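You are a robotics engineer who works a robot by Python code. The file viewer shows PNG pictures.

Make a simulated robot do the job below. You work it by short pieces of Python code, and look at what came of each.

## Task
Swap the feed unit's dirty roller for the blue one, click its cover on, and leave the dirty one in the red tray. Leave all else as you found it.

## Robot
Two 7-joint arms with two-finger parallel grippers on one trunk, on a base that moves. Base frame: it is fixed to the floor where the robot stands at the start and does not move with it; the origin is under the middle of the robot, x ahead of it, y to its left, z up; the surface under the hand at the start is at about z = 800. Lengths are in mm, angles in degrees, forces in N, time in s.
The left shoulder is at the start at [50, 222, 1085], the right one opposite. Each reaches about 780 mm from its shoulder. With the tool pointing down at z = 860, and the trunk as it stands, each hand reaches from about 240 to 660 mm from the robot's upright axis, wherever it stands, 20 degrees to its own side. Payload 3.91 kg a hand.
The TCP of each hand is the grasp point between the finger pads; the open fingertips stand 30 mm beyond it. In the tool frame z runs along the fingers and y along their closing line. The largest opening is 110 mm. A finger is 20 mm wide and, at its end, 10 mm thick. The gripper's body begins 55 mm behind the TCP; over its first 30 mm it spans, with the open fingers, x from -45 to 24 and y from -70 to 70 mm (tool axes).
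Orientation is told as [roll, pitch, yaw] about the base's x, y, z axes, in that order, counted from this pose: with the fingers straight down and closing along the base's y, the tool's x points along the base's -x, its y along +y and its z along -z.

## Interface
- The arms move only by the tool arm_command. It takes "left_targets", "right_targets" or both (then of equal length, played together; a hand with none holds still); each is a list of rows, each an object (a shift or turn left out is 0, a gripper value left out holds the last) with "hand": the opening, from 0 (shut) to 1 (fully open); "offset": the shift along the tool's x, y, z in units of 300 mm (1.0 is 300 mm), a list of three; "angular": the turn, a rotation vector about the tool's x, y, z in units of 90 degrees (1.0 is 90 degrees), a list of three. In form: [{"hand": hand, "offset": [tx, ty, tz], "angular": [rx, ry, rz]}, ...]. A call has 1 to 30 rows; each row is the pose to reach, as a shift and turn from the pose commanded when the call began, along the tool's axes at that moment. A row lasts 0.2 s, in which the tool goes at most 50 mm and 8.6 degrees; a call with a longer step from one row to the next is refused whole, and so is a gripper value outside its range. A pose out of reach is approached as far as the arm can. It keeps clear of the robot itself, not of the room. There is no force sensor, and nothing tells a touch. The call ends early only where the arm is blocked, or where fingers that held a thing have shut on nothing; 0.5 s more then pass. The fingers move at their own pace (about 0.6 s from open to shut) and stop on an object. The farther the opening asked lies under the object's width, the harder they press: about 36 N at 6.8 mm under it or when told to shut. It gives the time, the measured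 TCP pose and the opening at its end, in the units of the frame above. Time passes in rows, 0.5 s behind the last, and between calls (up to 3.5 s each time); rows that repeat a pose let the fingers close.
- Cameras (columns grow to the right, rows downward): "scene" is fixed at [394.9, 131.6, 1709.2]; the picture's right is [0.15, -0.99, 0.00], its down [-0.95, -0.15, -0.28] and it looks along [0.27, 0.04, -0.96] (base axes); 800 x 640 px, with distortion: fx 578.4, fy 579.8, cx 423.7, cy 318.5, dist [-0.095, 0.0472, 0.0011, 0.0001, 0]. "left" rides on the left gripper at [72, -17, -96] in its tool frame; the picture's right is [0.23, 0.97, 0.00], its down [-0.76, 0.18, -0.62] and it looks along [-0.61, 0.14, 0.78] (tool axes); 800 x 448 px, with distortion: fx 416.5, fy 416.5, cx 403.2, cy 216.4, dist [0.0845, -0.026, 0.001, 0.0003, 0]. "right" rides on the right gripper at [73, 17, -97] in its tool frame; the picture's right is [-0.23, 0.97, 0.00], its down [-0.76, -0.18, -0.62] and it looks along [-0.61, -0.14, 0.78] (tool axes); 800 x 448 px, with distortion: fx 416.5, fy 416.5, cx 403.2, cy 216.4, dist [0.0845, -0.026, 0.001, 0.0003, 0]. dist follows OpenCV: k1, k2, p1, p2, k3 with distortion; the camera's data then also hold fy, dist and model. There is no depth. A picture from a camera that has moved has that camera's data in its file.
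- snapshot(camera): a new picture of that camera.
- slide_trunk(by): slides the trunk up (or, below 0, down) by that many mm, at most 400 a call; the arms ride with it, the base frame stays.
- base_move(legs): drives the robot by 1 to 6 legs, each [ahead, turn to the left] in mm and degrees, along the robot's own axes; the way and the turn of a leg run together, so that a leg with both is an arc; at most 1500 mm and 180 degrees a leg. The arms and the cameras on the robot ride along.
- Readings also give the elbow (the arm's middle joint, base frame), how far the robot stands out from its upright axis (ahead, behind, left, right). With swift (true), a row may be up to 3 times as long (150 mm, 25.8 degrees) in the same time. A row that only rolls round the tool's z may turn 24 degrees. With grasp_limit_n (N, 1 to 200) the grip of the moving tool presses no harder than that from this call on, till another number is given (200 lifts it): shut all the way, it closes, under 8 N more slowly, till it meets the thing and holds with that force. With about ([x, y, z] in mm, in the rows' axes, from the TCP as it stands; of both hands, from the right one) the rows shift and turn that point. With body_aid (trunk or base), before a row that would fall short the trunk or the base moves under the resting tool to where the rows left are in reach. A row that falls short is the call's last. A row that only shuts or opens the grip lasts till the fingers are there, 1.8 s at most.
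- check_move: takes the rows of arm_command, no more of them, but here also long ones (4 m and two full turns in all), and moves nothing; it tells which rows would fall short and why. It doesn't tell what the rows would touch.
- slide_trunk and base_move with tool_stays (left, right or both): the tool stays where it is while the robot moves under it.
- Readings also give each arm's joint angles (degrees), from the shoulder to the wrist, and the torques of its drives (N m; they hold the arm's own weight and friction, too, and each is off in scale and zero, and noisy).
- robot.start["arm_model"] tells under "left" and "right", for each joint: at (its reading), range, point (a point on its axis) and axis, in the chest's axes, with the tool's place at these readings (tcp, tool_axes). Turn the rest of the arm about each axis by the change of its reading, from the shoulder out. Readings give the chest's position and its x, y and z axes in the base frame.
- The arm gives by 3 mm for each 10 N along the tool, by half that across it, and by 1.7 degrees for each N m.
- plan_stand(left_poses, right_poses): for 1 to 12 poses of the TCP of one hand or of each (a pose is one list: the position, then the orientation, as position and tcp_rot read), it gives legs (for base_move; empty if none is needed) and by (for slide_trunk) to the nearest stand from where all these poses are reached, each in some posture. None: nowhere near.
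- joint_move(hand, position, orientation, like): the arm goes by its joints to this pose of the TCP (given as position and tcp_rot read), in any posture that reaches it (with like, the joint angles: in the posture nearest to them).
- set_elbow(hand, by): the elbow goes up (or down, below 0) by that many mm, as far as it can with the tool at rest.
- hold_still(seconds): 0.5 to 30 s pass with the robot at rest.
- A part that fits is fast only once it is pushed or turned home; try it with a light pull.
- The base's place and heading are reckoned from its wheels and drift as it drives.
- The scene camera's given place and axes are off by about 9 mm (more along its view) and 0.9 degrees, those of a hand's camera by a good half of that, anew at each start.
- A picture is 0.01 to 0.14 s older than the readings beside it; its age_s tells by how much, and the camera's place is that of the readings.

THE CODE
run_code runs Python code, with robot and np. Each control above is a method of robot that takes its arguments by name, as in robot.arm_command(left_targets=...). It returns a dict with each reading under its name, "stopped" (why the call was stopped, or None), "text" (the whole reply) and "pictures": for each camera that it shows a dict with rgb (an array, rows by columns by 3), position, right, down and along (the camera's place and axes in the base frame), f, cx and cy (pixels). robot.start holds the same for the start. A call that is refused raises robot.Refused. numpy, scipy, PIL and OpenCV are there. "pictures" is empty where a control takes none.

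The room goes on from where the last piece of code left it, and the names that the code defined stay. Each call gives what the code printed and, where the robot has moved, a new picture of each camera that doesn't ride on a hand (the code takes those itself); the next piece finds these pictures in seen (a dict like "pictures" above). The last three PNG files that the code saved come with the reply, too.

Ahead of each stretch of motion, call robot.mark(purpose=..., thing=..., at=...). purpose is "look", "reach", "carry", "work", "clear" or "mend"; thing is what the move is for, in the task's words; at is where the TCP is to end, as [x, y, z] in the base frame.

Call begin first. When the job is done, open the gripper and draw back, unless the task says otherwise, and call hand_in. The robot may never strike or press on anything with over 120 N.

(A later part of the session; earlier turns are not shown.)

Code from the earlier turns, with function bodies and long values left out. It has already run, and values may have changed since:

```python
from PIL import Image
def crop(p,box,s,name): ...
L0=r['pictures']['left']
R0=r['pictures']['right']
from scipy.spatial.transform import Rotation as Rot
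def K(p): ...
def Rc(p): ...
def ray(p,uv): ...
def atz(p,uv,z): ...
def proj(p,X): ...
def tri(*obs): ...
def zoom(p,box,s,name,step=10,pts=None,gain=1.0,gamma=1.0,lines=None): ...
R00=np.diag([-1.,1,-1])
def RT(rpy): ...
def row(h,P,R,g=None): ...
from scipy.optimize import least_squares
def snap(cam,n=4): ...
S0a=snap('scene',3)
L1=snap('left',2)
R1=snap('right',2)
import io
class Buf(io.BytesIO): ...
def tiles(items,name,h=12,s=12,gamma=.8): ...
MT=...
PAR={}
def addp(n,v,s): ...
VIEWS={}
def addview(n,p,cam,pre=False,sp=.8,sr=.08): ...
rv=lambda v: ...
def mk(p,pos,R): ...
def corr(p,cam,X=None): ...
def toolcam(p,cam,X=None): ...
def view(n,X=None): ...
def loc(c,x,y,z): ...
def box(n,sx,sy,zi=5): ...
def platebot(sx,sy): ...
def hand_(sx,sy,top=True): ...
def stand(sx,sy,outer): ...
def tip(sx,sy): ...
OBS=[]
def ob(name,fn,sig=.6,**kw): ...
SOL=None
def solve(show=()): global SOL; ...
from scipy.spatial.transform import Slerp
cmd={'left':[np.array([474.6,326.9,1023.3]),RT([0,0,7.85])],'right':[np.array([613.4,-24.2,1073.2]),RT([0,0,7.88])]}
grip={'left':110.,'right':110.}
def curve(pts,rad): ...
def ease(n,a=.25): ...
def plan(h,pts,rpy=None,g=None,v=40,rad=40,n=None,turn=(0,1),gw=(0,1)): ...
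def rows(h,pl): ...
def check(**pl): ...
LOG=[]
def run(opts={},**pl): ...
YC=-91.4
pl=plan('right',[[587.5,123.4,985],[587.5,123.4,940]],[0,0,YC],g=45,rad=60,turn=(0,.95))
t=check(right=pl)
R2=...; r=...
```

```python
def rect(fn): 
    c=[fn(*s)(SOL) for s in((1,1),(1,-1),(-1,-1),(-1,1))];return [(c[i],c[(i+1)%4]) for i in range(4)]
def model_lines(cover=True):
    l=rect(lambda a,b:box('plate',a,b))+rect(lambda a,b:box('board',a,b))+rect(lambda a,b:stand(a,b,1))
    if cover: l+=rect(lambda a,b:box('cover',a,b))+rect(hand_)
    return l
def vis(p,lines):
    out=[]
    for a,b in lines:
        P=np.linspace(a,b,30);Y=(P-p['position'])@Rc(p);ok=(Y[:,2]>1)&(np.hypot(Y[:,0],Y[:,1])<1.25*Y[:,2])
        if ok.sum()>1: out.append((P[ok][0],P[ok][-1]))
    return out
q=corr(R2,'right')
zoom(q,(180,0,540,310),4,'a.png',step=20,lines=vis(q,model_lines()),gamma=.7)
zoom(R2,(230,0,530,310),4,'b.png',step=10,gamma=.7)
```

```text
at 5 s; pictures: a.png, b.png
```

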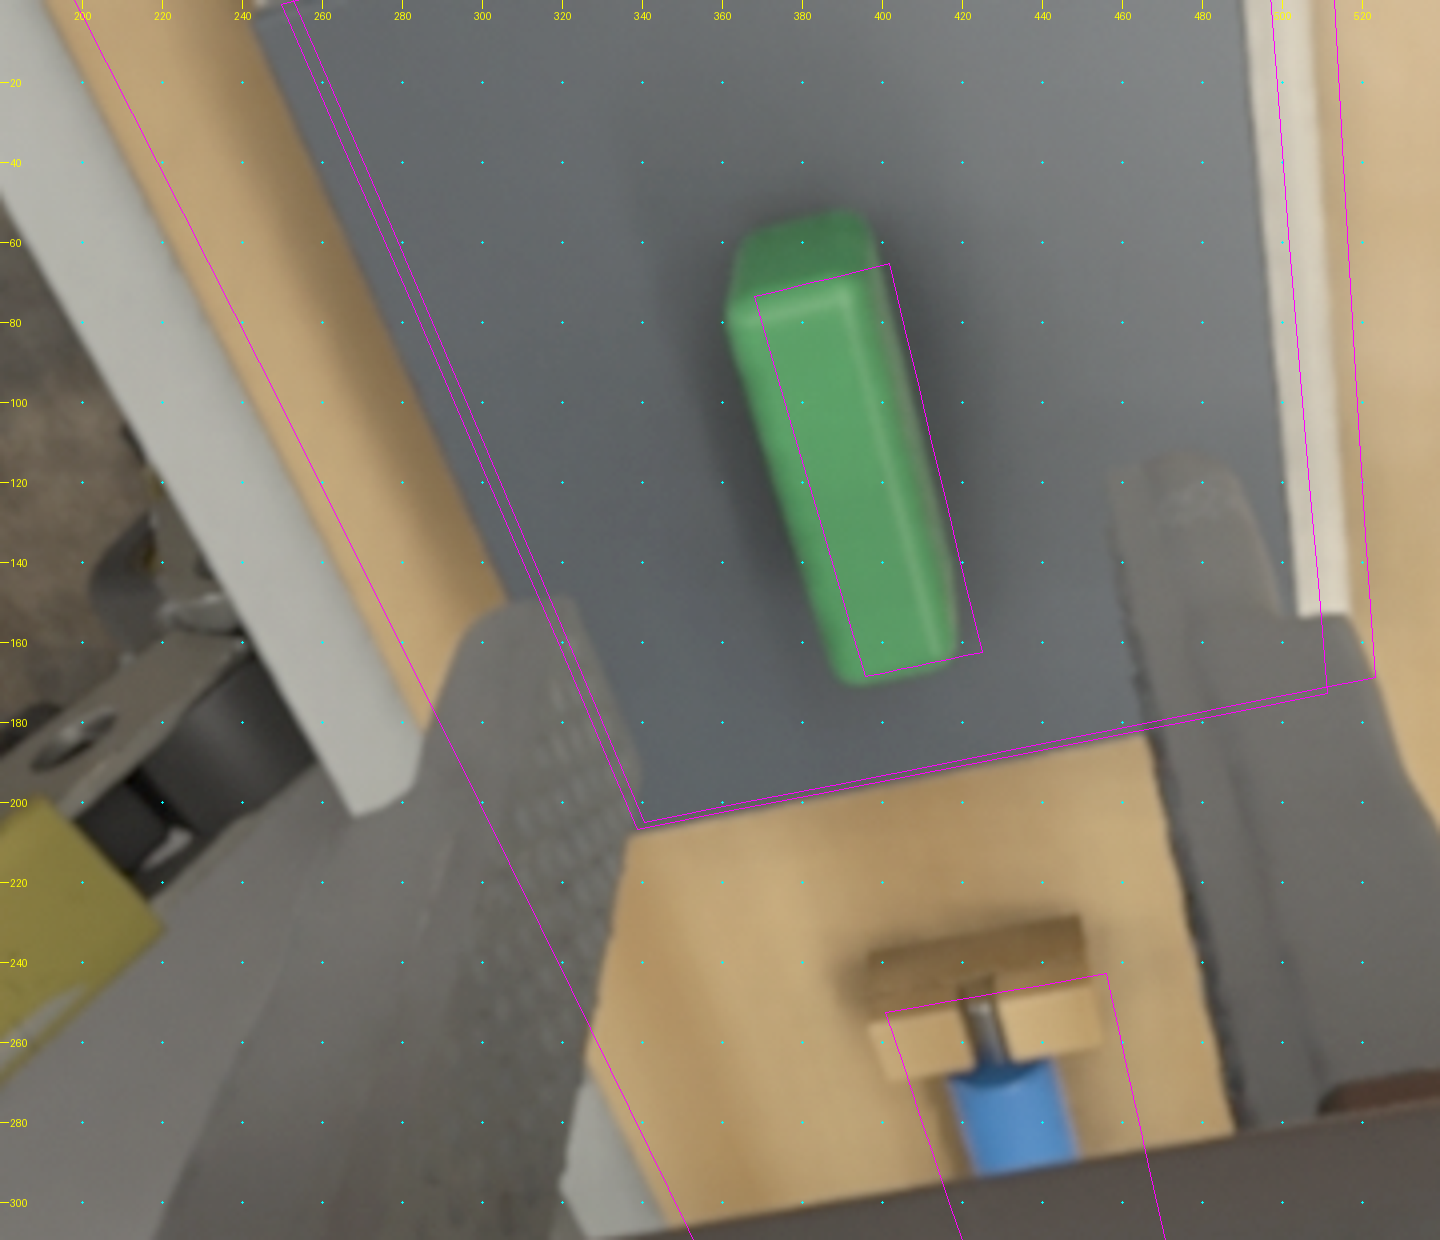

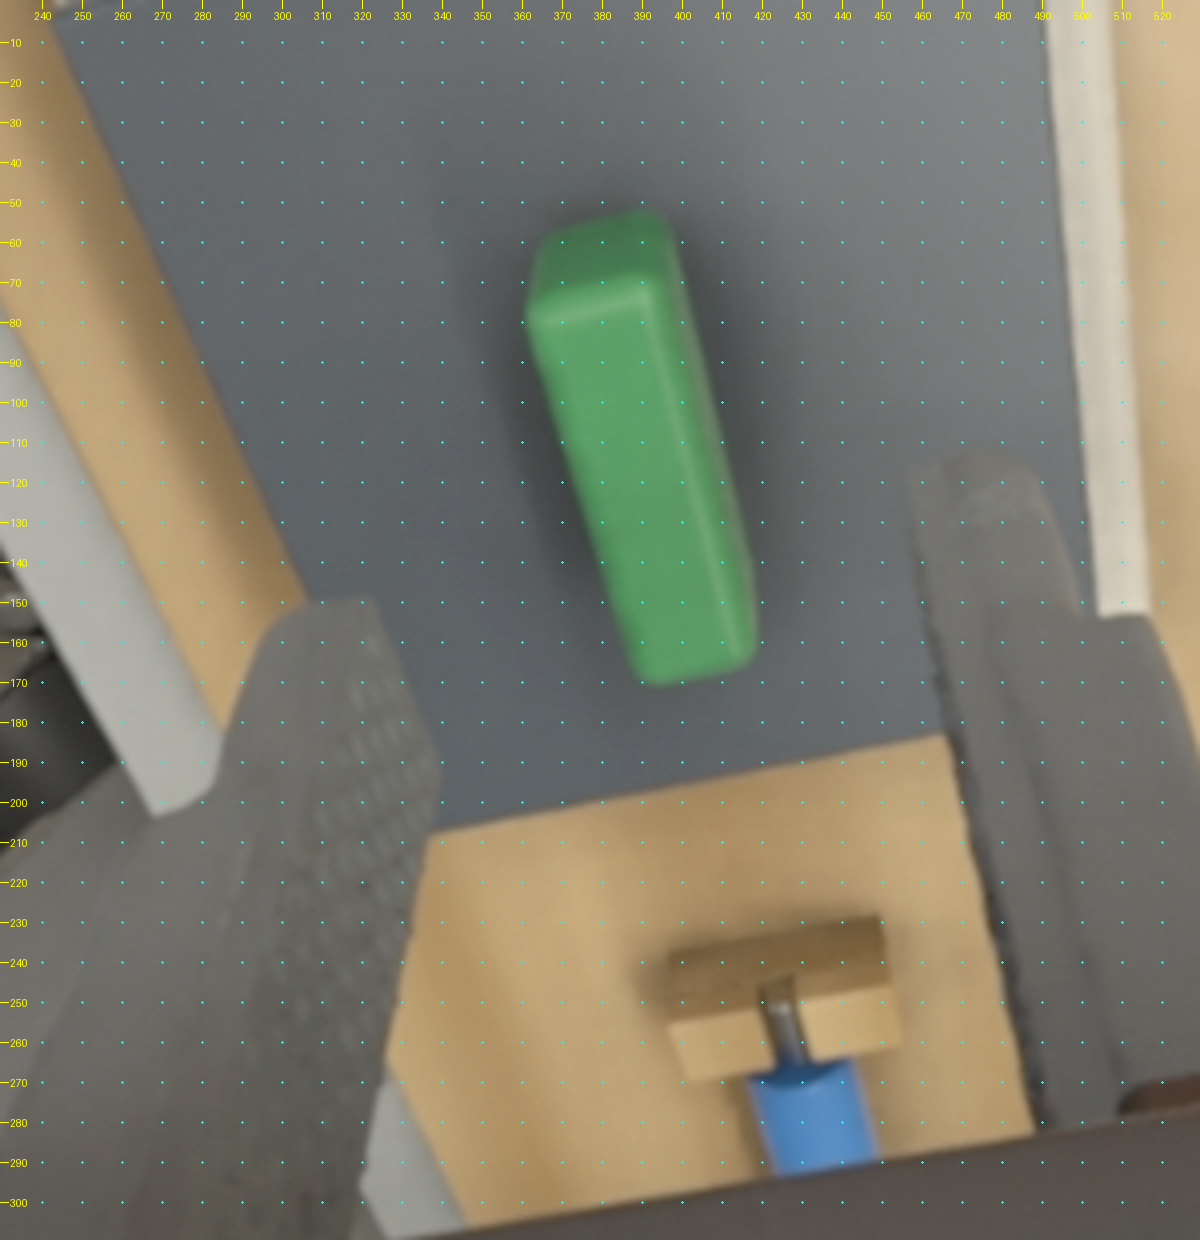

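```python
from scipy.ndimage import map_coordinates, gaussian_filter1d
def edgept(p,uv,d,w=3,l=4):
    uv=np.array(uv,float);d=np.array(d,float);d/=np.linalg.norm(d);n=np.array([-d[1],d[0]])
    t=np.arange(-w-2,w+2.01,.1);s=np.arange(-l,l+.1,1)
    G=uv+t[:,None,None]*n+s[None,:,None]*d
    pr=np.stack([map_coordinates(p['rgb'][...,c].astype(float),[G[...,1],G[...,0]],order=1,mode='nearest').mean(1) for c in range(3)],1)
    g=np.linalg.norm(gaussian_filter1d(pr,6,axis=0,order=1),axis=1);g[np.abs(t)>w]=0
    return uv+t[g.argmax()]*n
LOB=[]
def lob(name,v,fa,fb,a,b,sig=.5,w=2.5,l=4,pic=None):
    p=pic or VIEWS[v][0];d=np.array(b,float)-a
    for uv in (a,b): LOB.append((name,v,fa,fb,edgept(p,uv,d,w,l) if w else np.array(uv,float),sig))
def solve(show=()):
    global SOL
    names=list(PAR);sz=np.cumsum([0]+[len(PAR[n][0]) for n in names])
    un=lambda x:{n:x[sz[i]:sz[i+1]] for i,n in enumerate(names)}
    x0=np.concatenate([PAR[n][0] for n in names]);s0=np.concatenate([PAR[n][1] for n in names])
    xi=np.concatenate([SOL[n] if SOL and n in SOL and len(SOL[n])==len(PAR[n][0]) else PAR[n][0] for n in names])
    byv={}
    for i,o in enumerate(OBS): byv.setdefault(o[1],[]).append(i)
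    ln=[]
    for o in LOB:
        p=VIEWS[o[1]][0] if o[1] in VIEWS else L0
        d=Rc(p).T@ray(p,o[4])[1];ln.append((d/d[2],p['f']))
    def res(x,raw=False):
        X=un(x);r=np.zeros((len(OBS),2));V={v:view(v,X) for v in set(byv)|{o[1] for o in LOB}};RR={v:Rc(V[v]) for v in V}
        for v,ix in byv.items():
            r[ix]=proj(V[v],[OBS[i][2](X) for i in ix])-np.array([OBS[i][3] for i in ix])
        rl=np.zeros(len(LOB))
        for i,o in enumerate(LOB):
            c=V[o[1]]['position'];n=RR[o[1]].T@np.cross(o[2](X)-c,o[3](X)-c);rl[i]=n@ln[i][0]/np.hypot(n[0],n[1])*ln[i][1]
        if raw: return r,rl
        return np.concatenate([(r/np.array([o[4] for o in OBS])[:,None]).ravel(),rl/np.array([o[5] for o in LOB]),(x-x0)/s0])
    s=least_squares(res,xi,x_scale=np.minimum(s0,3),loss='soft_l1',f_scale=2,max_nfev=25);SOL=un(s.x)
    sd=un(np.sqrt(np.diag(np.linalg.inv(s.jac.T@s.jac))))
    r,rl=res(s.x,True);print('rms',np.sqrt((r**2).mean()).round(2),np.sqrt((rl**2).mean()).round(2))
    for o,e in zip(OBS,r):
        if np.abs(e).max()>2.2*o[4]: print('  big',o[0],o[1],e.round(1))
    for o,e in zip(LOB,rl):
        if abs(e)>2.2*o[5]: print('  bigL',o[0],o[1],e.round(1))
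    for n in names:
        if not show or n in show: print(n,SOL[n].round(2),'+-',sd[n].round(1))
addview('R2',R2,'right')
ob('sNLo',stand(-1,1,1),1,R2=(396,255.7));ob('sFLo',stand(1,1,1),1,R2=(452,245.7));ob('sNLi',stand(-1,1,0),1,R2=(401.3,270));ob('sFLi',stand(1,1,0),1,R2=(455.3,260.8))
def standb(sx,sy,outer): return lambda X:loc(X['stand'],sx*X['stand'][3],sy*X['stand'][4+outer],X['board'][5])
ob('sbNL',standb(-1,1,1),1,R2=(396.3,238));ob('sbFL',standb(1,1,1),1,R2=(449.7,228))
ob('cvNL',box('cover',-1,1),1,R2=(242.5,3))
ob('hNR',hand_(-1,-1),1.5,R2=(390,171.5));ob('hFR',hand_(1,-1),1.5,R2=(419,165));ob('hNL',hand_(-1,1),1.5,R2=(360.5,76));ob('hFL',hand_(1,1),1.5,R2=(394.5,67.5))
lob('cvN','R2',box('cover',-1,1),box('cover',-1,-1),(283,100),(302,142),w=3)
LOB[-2:]=[('plN','R2',box('plate',-1,1),box('plate',-1,-1),o[4],1.) for o in LOB[-2:]]
lob('cvF','R2',box('cover',1,1),box('cover',1,-1),(491.5,10),(503,140))
lob('cvR','R2',box('cover',-1,-1),box('cover',1,-1),(347,206),(457,184.5),sig=1)
lob('plF','R2',box('plate',1,1),box('plate',1,-1),(507.5,10),(516,140),sig=1)
lob('bdN','R2',box('board',-1,1),box('board',-1,-1),(196,10),(277,168))
lob('bdF','R2',box('board',1,1),box('board',1,-1),(792,105),(743,243),w=4)
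solve()
print(R2['position'],R2['position']-RT(r['right_tcp_rot'])@MT['right'][0], Rot.from_matrix(Rc(R2)@MT['right'][1].T@R00.T).as_euler('xyz',degrees=True))
```

```text
rms 0.41 0.7
m_scene [ 9.62 -1.48 14.12 -0.16  1.12  0.39] +- [3.5 4.1 2.4 0.3 0.2 0.1]
m_left [ -0.74   0.4  -10.94  -0.    -0.08  -0.01] +- [0.6 0.8 1.1 0.2 0.2 0.1]
m_right [ 2.76  0.25 -1.95 -0.02  0.05  0.7 ] +- [0.4 0.6 1.  0.1 0.1 0.1]
odo [ 1.16  0.9  -0.37] +- [1.1 1.4 0.1]
tip [ 9.57 55.14 30.16] +- [0.1 0.3 0.7]
board [645.22 121.99  -1.34 148.07 292.11 811.68] +- [0.8 0.8 0.1 0.6 1.  1.6]
plate [585.85 133.95  -1.44  57.22  83.73 831.04] +- [0.7 0.7 0.2 0.3 0.4 1.6]
cover [586.02 123.86  -1.31  45.2   49.99 864.45 831.79] +- [0.7 0.6 0.2 0.2 0.2 1.4 1.5]
handle [  6.46  21.21 885.57] +- [0.2 0.2 1.4]
stand [572.03 -44.55  -1.2   19.47  31.19  45.9  830.22] +- [0.8 0.9 0.4 0.2 0.4 0.4 1.6]
cardc [ 817.9  -129.99  803.96] +- [4.  2.2 5.8]
v_L0 [-0.35  0.29  0.98  0.02 -0.01 -0.02] +- [0.7 0.7 0.8 0.1 0.1 0.1]
v_R0 [ 0.39 -0.13 -0.36 -0.02 -0.01 -0.01] +- [0.7 0.7 0.7 0.1 0.1 0.1]
v_L1 [-0.36 -0.36 -0.38 -0.02  0.03  0.02] +- [0.7 0.7 0.7 0.1 0.1 0.1]
v_R1 [-0.49  0.7   0.29  0.04  0.02  0.01] +- [0.7 0.7 0.6 0.1 0.1 0.1]
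v_R2 [ 0.82 -0.36 -0.42 -0.02 -0.03 -0.01] +- [0.7 0.6 0.6 0.1 0.1 0.1]
[ 605.1  196.1 1037.6] [586.26496202 123.47964434 941.08748636] [ -0.21457717  -0.07953426 -91.20023523]
at 5 s; pictures: none, as the robot has not moved
```

```python
PC=np.array([586.3,124.2,897.3]);RC=[0.2,0.1,-91.5]
pl=plan('right',[PC],RC,g=30,v=16)
pl+=[(PC,RT(RC),0.)]
r=run(right=pl)
R3=snap('right',3);L3=snap('left',2)
crop(R3,(0,0,800,448),2,'a.png');zoom(L3,(0,0,300,200),4,'b.png',step=20)
```

```text
right rows 5 cmd [586.3 124.2 897.3] read [585.6, 125.7, 897.8] [0.3, 0.0, -91.5] open 13.0 
  q [98.6, 1.2, -101.7, 72.7, -78.6, 81.7, -10.8] tau [11.63, 0.36, 6.81, -0.24, 0.41, 0.15, 0.05] elbow [501.0, -148.5, 1124.2]
stopped None chest [134.5, 9.3, 1084.3] t 7.0
at 7 s; pictures: scene, a.png, b.png
```

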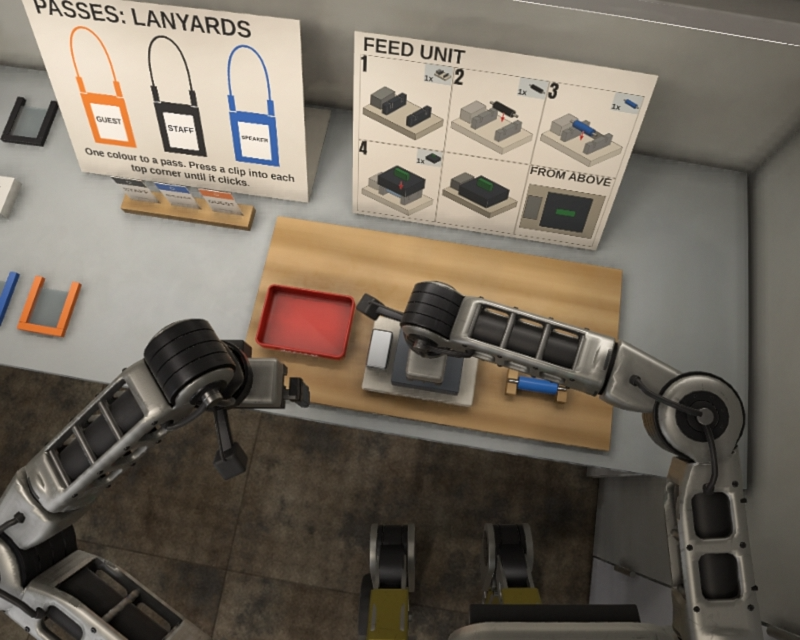

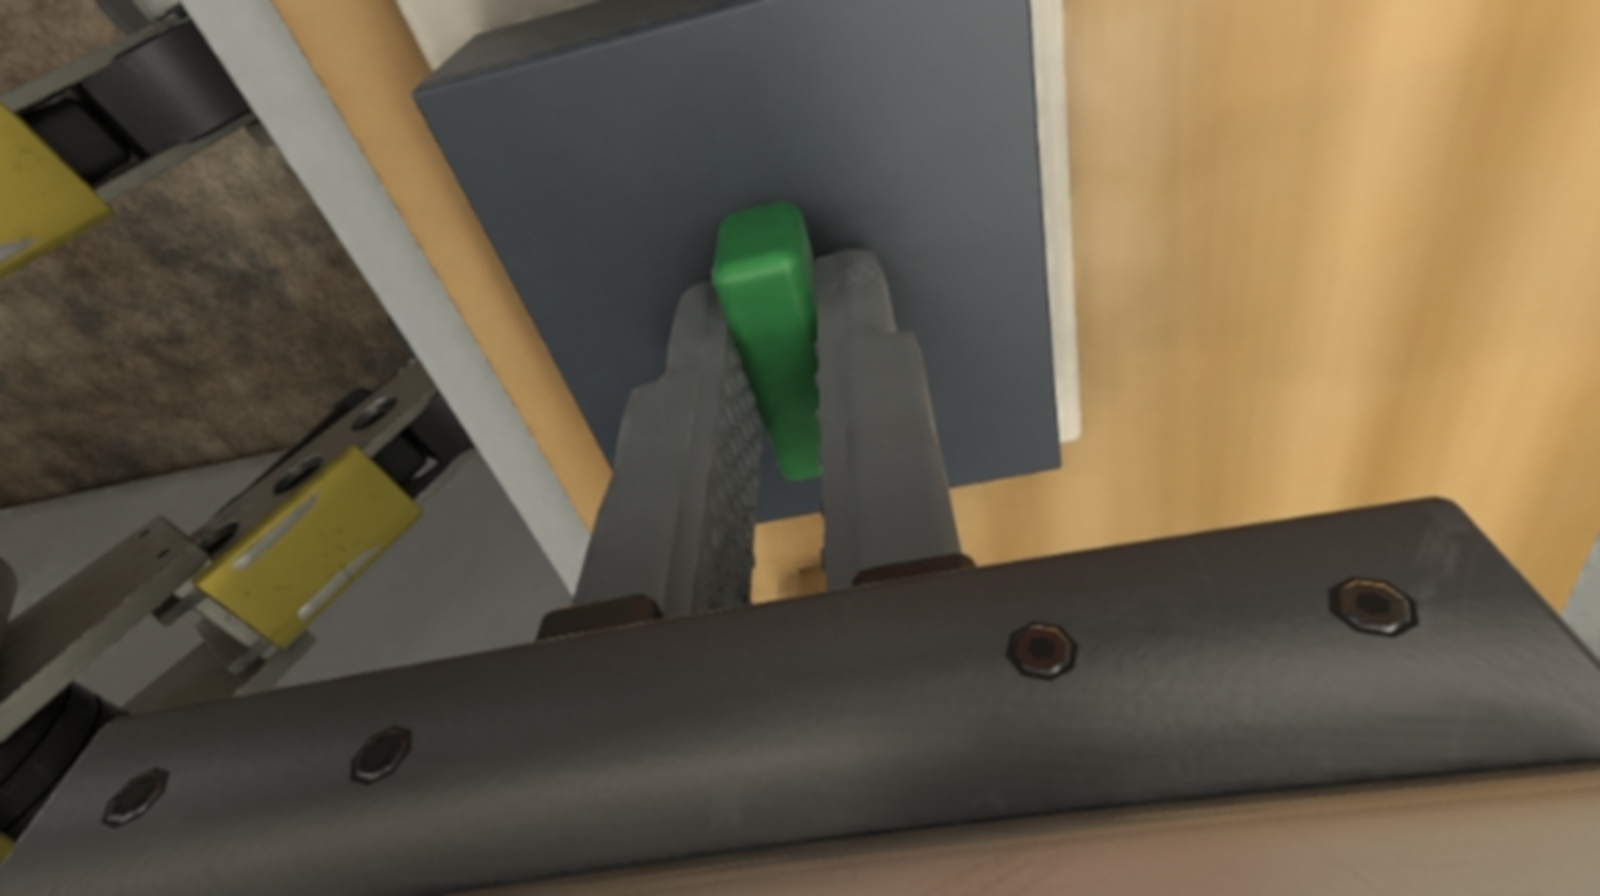

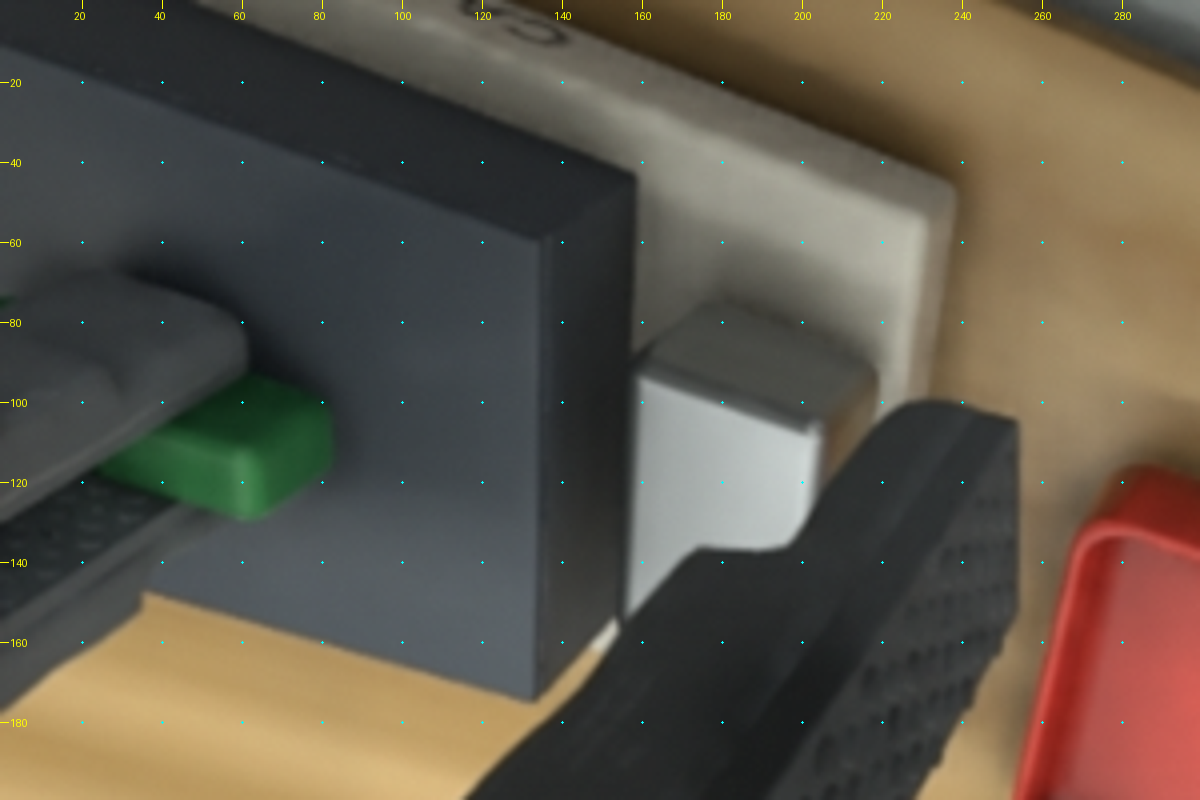

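```python
robot.mark(purpose='work',thing="feed unit's cover",at=(PC+[0,0,18]).tolist())
pl=[(PC+[0,0,d],RT(RC),None) for d in (2,5,9,13,18)]
r=run(right=pl)
R4=snap('right',2);L4=snap('left',2)
crop(R4,(0,0,800,448),2,'a.png');zoom(L4,(0,0,300,200),4,'b.png',step=20)
```

```text
right rows 5 cmd [586.3 124.2 915.3] read [586.0, 125.5, 915.5] [0.3, 0.0, -91.5] open 13.0 
  q [100.2, 1.2, -100.4, 72.1, -77.4, 83.5, -11.3] tau [12.83, 1.17, 6.82, -1.41, 0.01, 0.21, 0.06] elbow [503.1, -149.0, 1133.9]
stopped None chest [134.3, 9.4, 1084.3] t 8.4
at 8 s; pictures: scene, a.png, b.png
```

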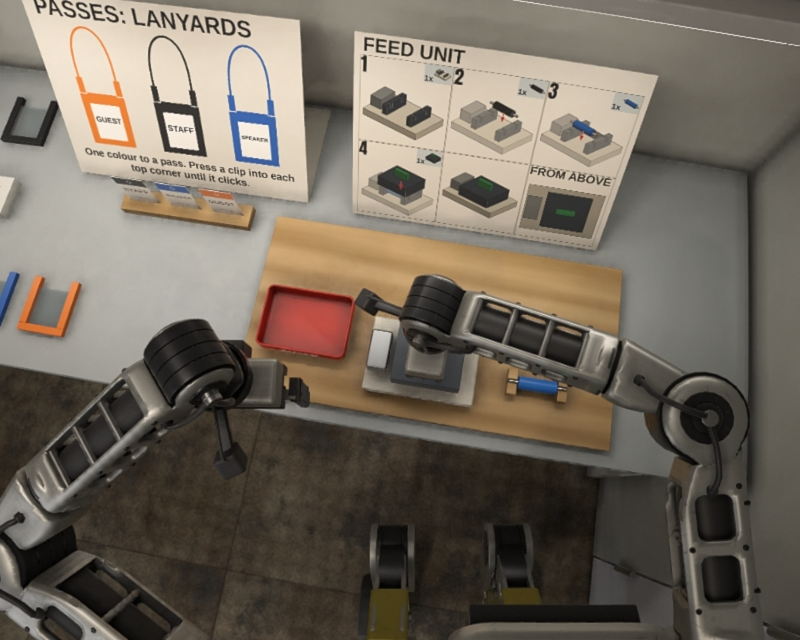

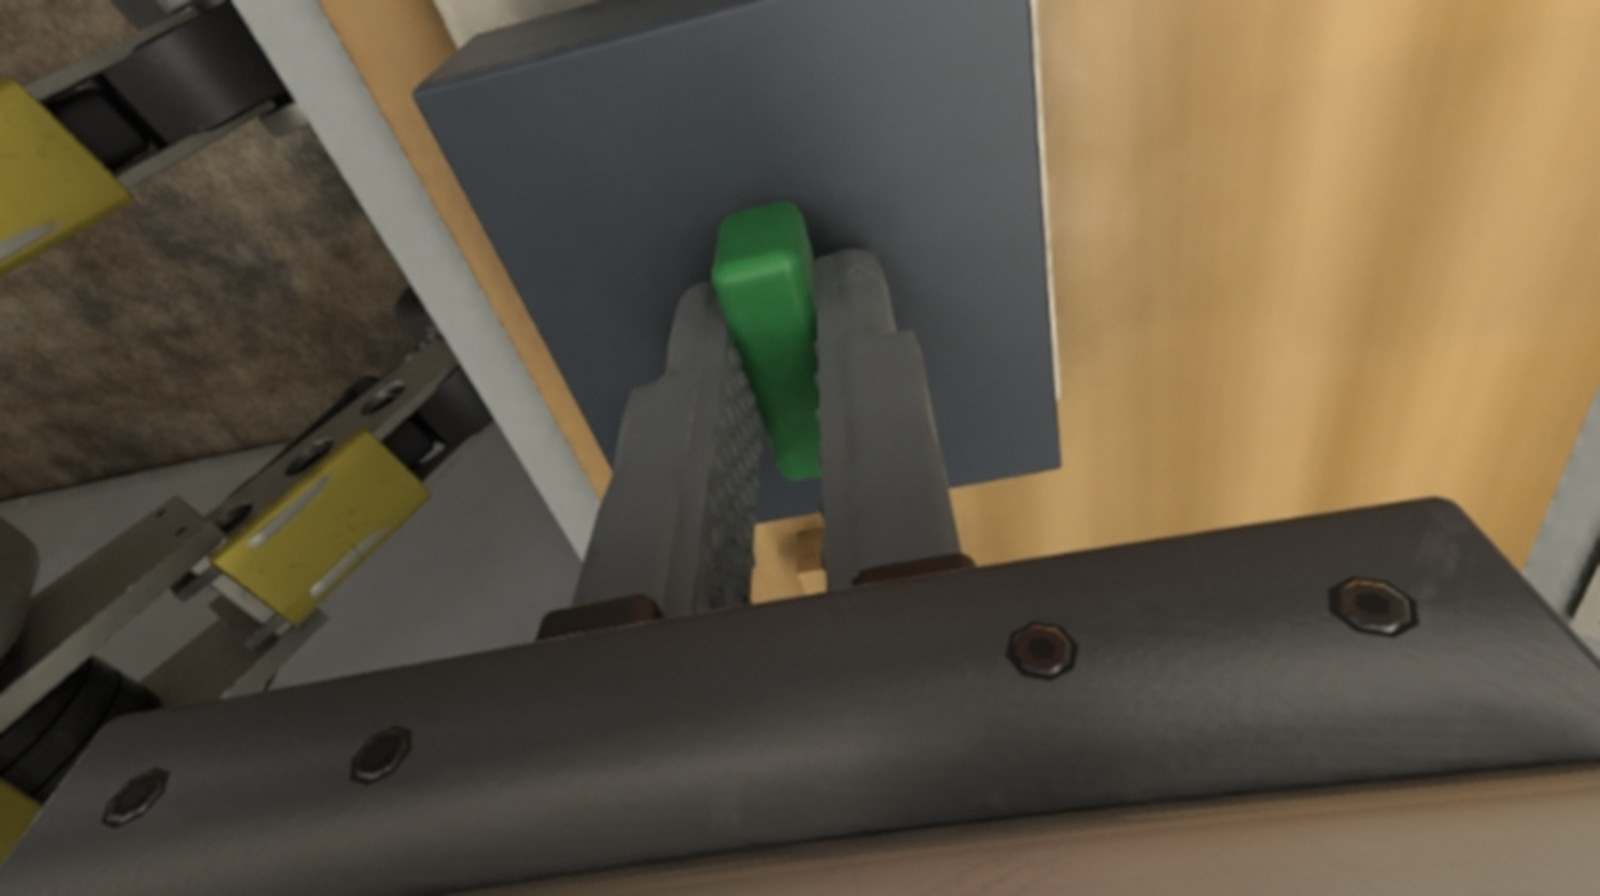

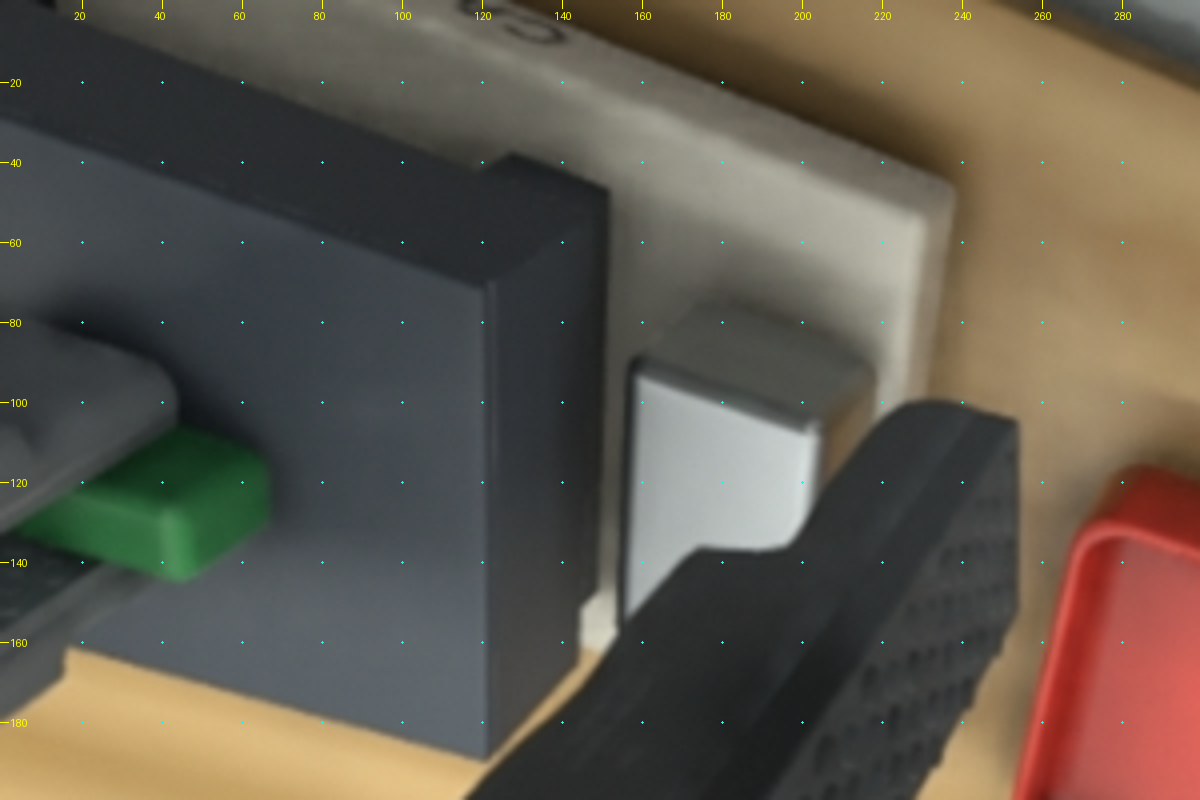

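```python
print('table corner',atz(view('R0'),(68.5,72.5),800).round())
PARK=np.array([732,-118,945.])
pl=plan('right',[PC+[0,0,62],PARK],v=45,rad=22)
print([p[0].round().tolist() for p in pl[:5]])
t2=check(right=[(PARK,RT(RC),None)]*3,left=[([570,124,930],RT([0,0,88.6]),45),([572,-45,910],RT([0,0,88.6]),45),([572,-45,845],RT([0,0,88.6]),45)]);print(t2)
t=check(right=pl);print(t)
```

```text
table corner [ 460. -388.  800.]
[[586.0, 124.0, 924.0], [587.0, 122.0, 949.0], [607.0, 90.0, 957.0], [629.0, 54.0, 955.0], [650.0, 18.0, 953.0]]
every row is in reach
every row is in reach
at 8 s; pictures: scene
```

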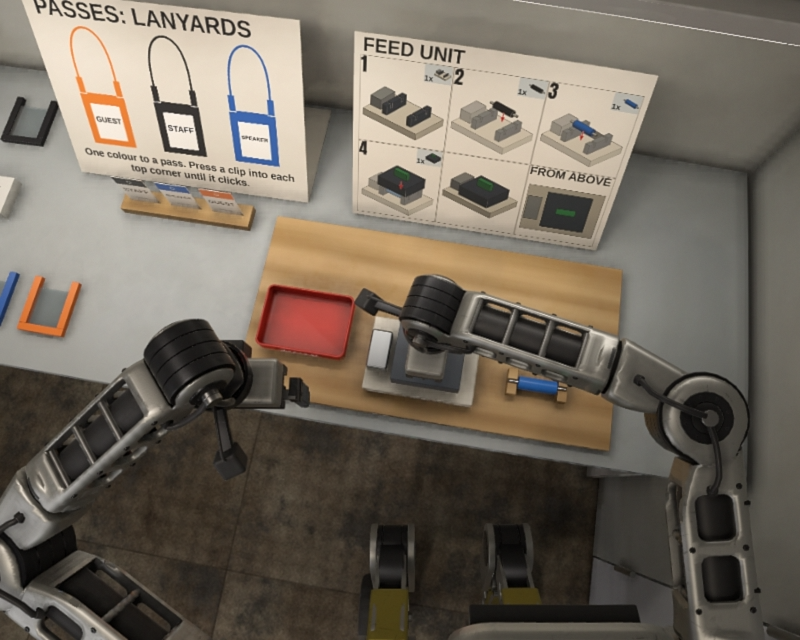

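```python
robot.mark(purpose='carry',thing="feed unit's cover",at=PARK.tolist())
r=run(right=pl)
L5=snap('left',3);S5=snap('scene',3)
zoom(L5,(0,0,300,200),4,'b.png',step=20,gamma=.7);zoom(S5,(350,305,490,415),9,'a.png',gamma=.7)
```

```text
right rows 10 cmd [ 732. -118.  945.] read [719.6, -95.5, 944.9] [0.2, 0.0, -91.5] open 0.3 
  q [100.7, 26.7, -99.6, 63.5, -79.4, 89.8, -44.7] tau [13.64, -0.69, 5.51, -1.16, 0.03, 0.18, 0.07] elbow [499.6, -281.9, 1132.2]
stopped stopped in row 9 (right hand): the held thing left the tool; the commanded pose is now the measured one chest [134.3, 9.5, 1084.3] t 10.6
clock: 10.6
left_position: [474.0, 327.4, 1023.5]
left_tcp_rot: [0.0, 0.0, 7.8]
left_opening: 110.0
left_joint angles: [92.9, 60.6, -67.5, 112.6, -78.4, 112.4, -125.3]
left_joint torques: [10.87, -0.7, 7.19, -0.72, 0.05, 0.02, -0.02]
left_elbow: [279.0, 509.6, 1101.9]
right_position: [719.6, -95.5, 944.9]
right_tcp_rot: [0.2, 0.0, -91.5]
right_opening: 0.3
right_joint angles: [100.7, 26.7, -99.6, 63.5, -79.4, 89.8, -44.7]
right_joint torques: [13.64, -0.69, 5.51, -1.16, 0.03, 0.18, 0.07]
right_elbow: [499.6, -281.9, 1132.2]
right joints allow a turn about the tool's z of: [220.0, -120.0]
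trunk travel left (down, up): [-326.0, 156.0]
robot x, y, heading: [138.4, 12.8, 8.0]
stands out: [625.0, 293.0, 541.0, 405.0]
chest position: [134.3, 9.5, 1084.3]
chest axes: [[0.9905, 0.1372, 0.0], [-0.1372, 0.9905, -0.0001], [0.0, 0.0001, 1.0]]
stopped in row 9 (right hand): the held thing left the tool; the commanded pose is now the measured one
at 11 s; pictures: scene, b.png, a.png
```

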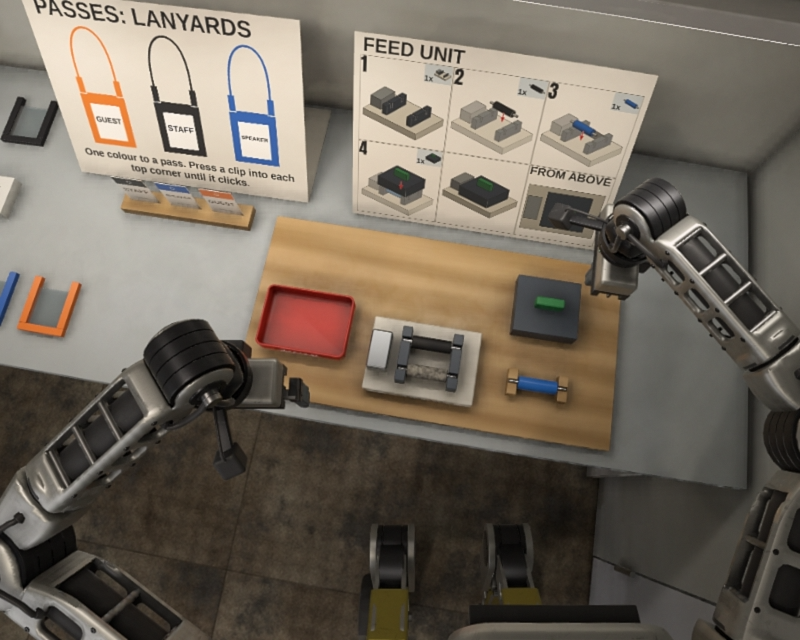

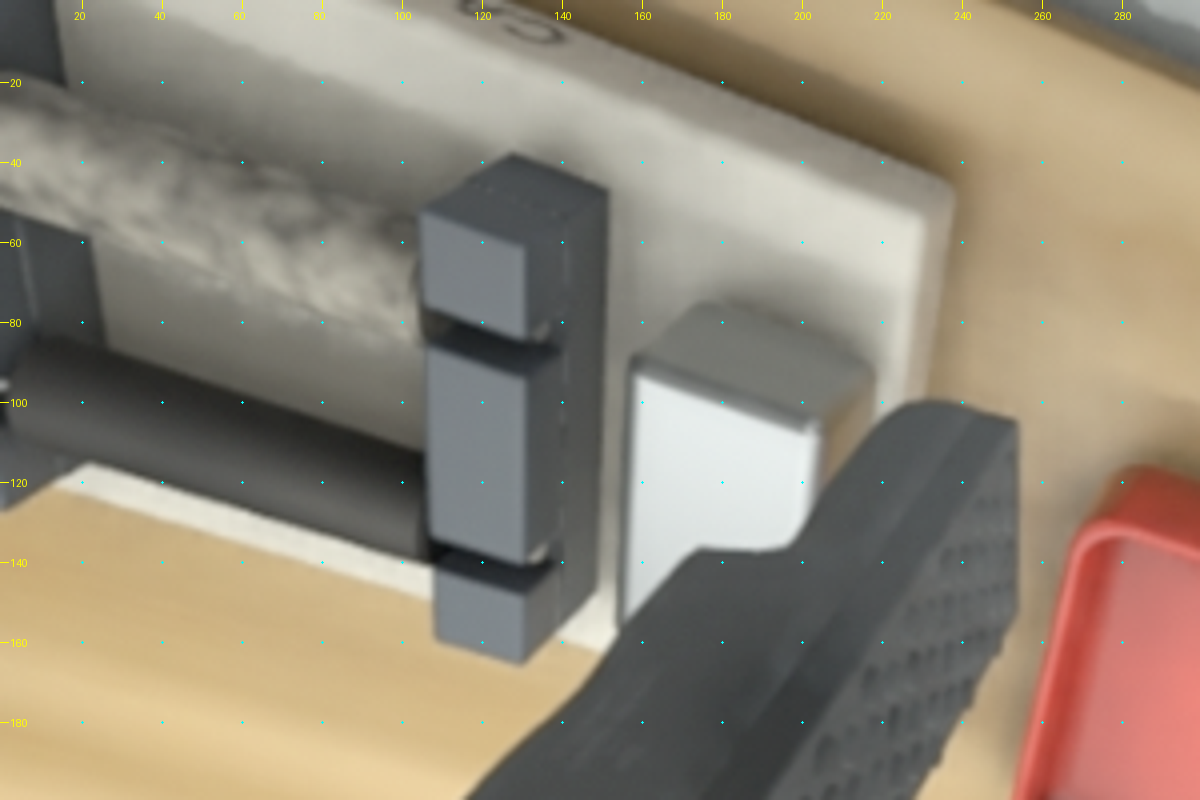

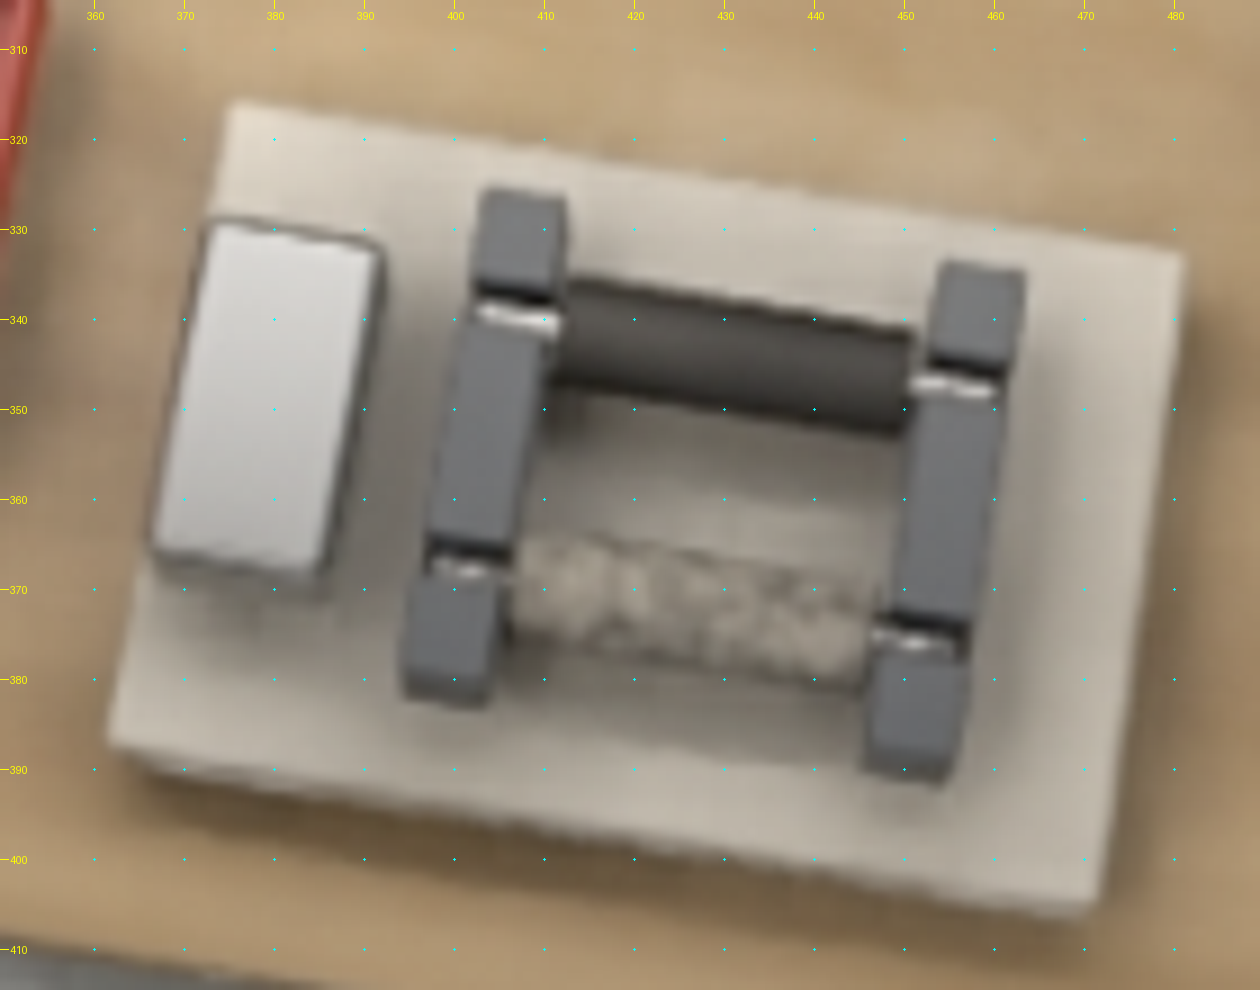

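```python
R5=snap('right',3)
def toolpose(p,h):
    R=Rc(p)@MT[h][1].T;return p['position']-R@MT[h][0],R
def rpy(R): return Rot.from_matrix(R@R00.T).as_euler('xyz',degrees=True)
P,R=toolpose(R5,'right');print(P,rpy(R))
cmd['right']=[(P+np.array(r['right_position']))/2,R]
crop(R5,(0,0,800,448),2,'a.png');zoom(S5,(490,260,600,415),7,'b.png',gamma=.7)
d=np.abs(S5['rgb'].astype(float)-S0a['rgb']).max(2)[250:440,240:620]
Image.fromarray(np.clip(d*4,0,255).astype(np.uint8)).resize((1140,570)).save('c.png')
```

```text
[720.25048182 -96.12935093 945.4140487 ] [  0.25333823   0.00888466 -91.48231494]
at 11 s; pictures: a.png, b.png, c.png
```

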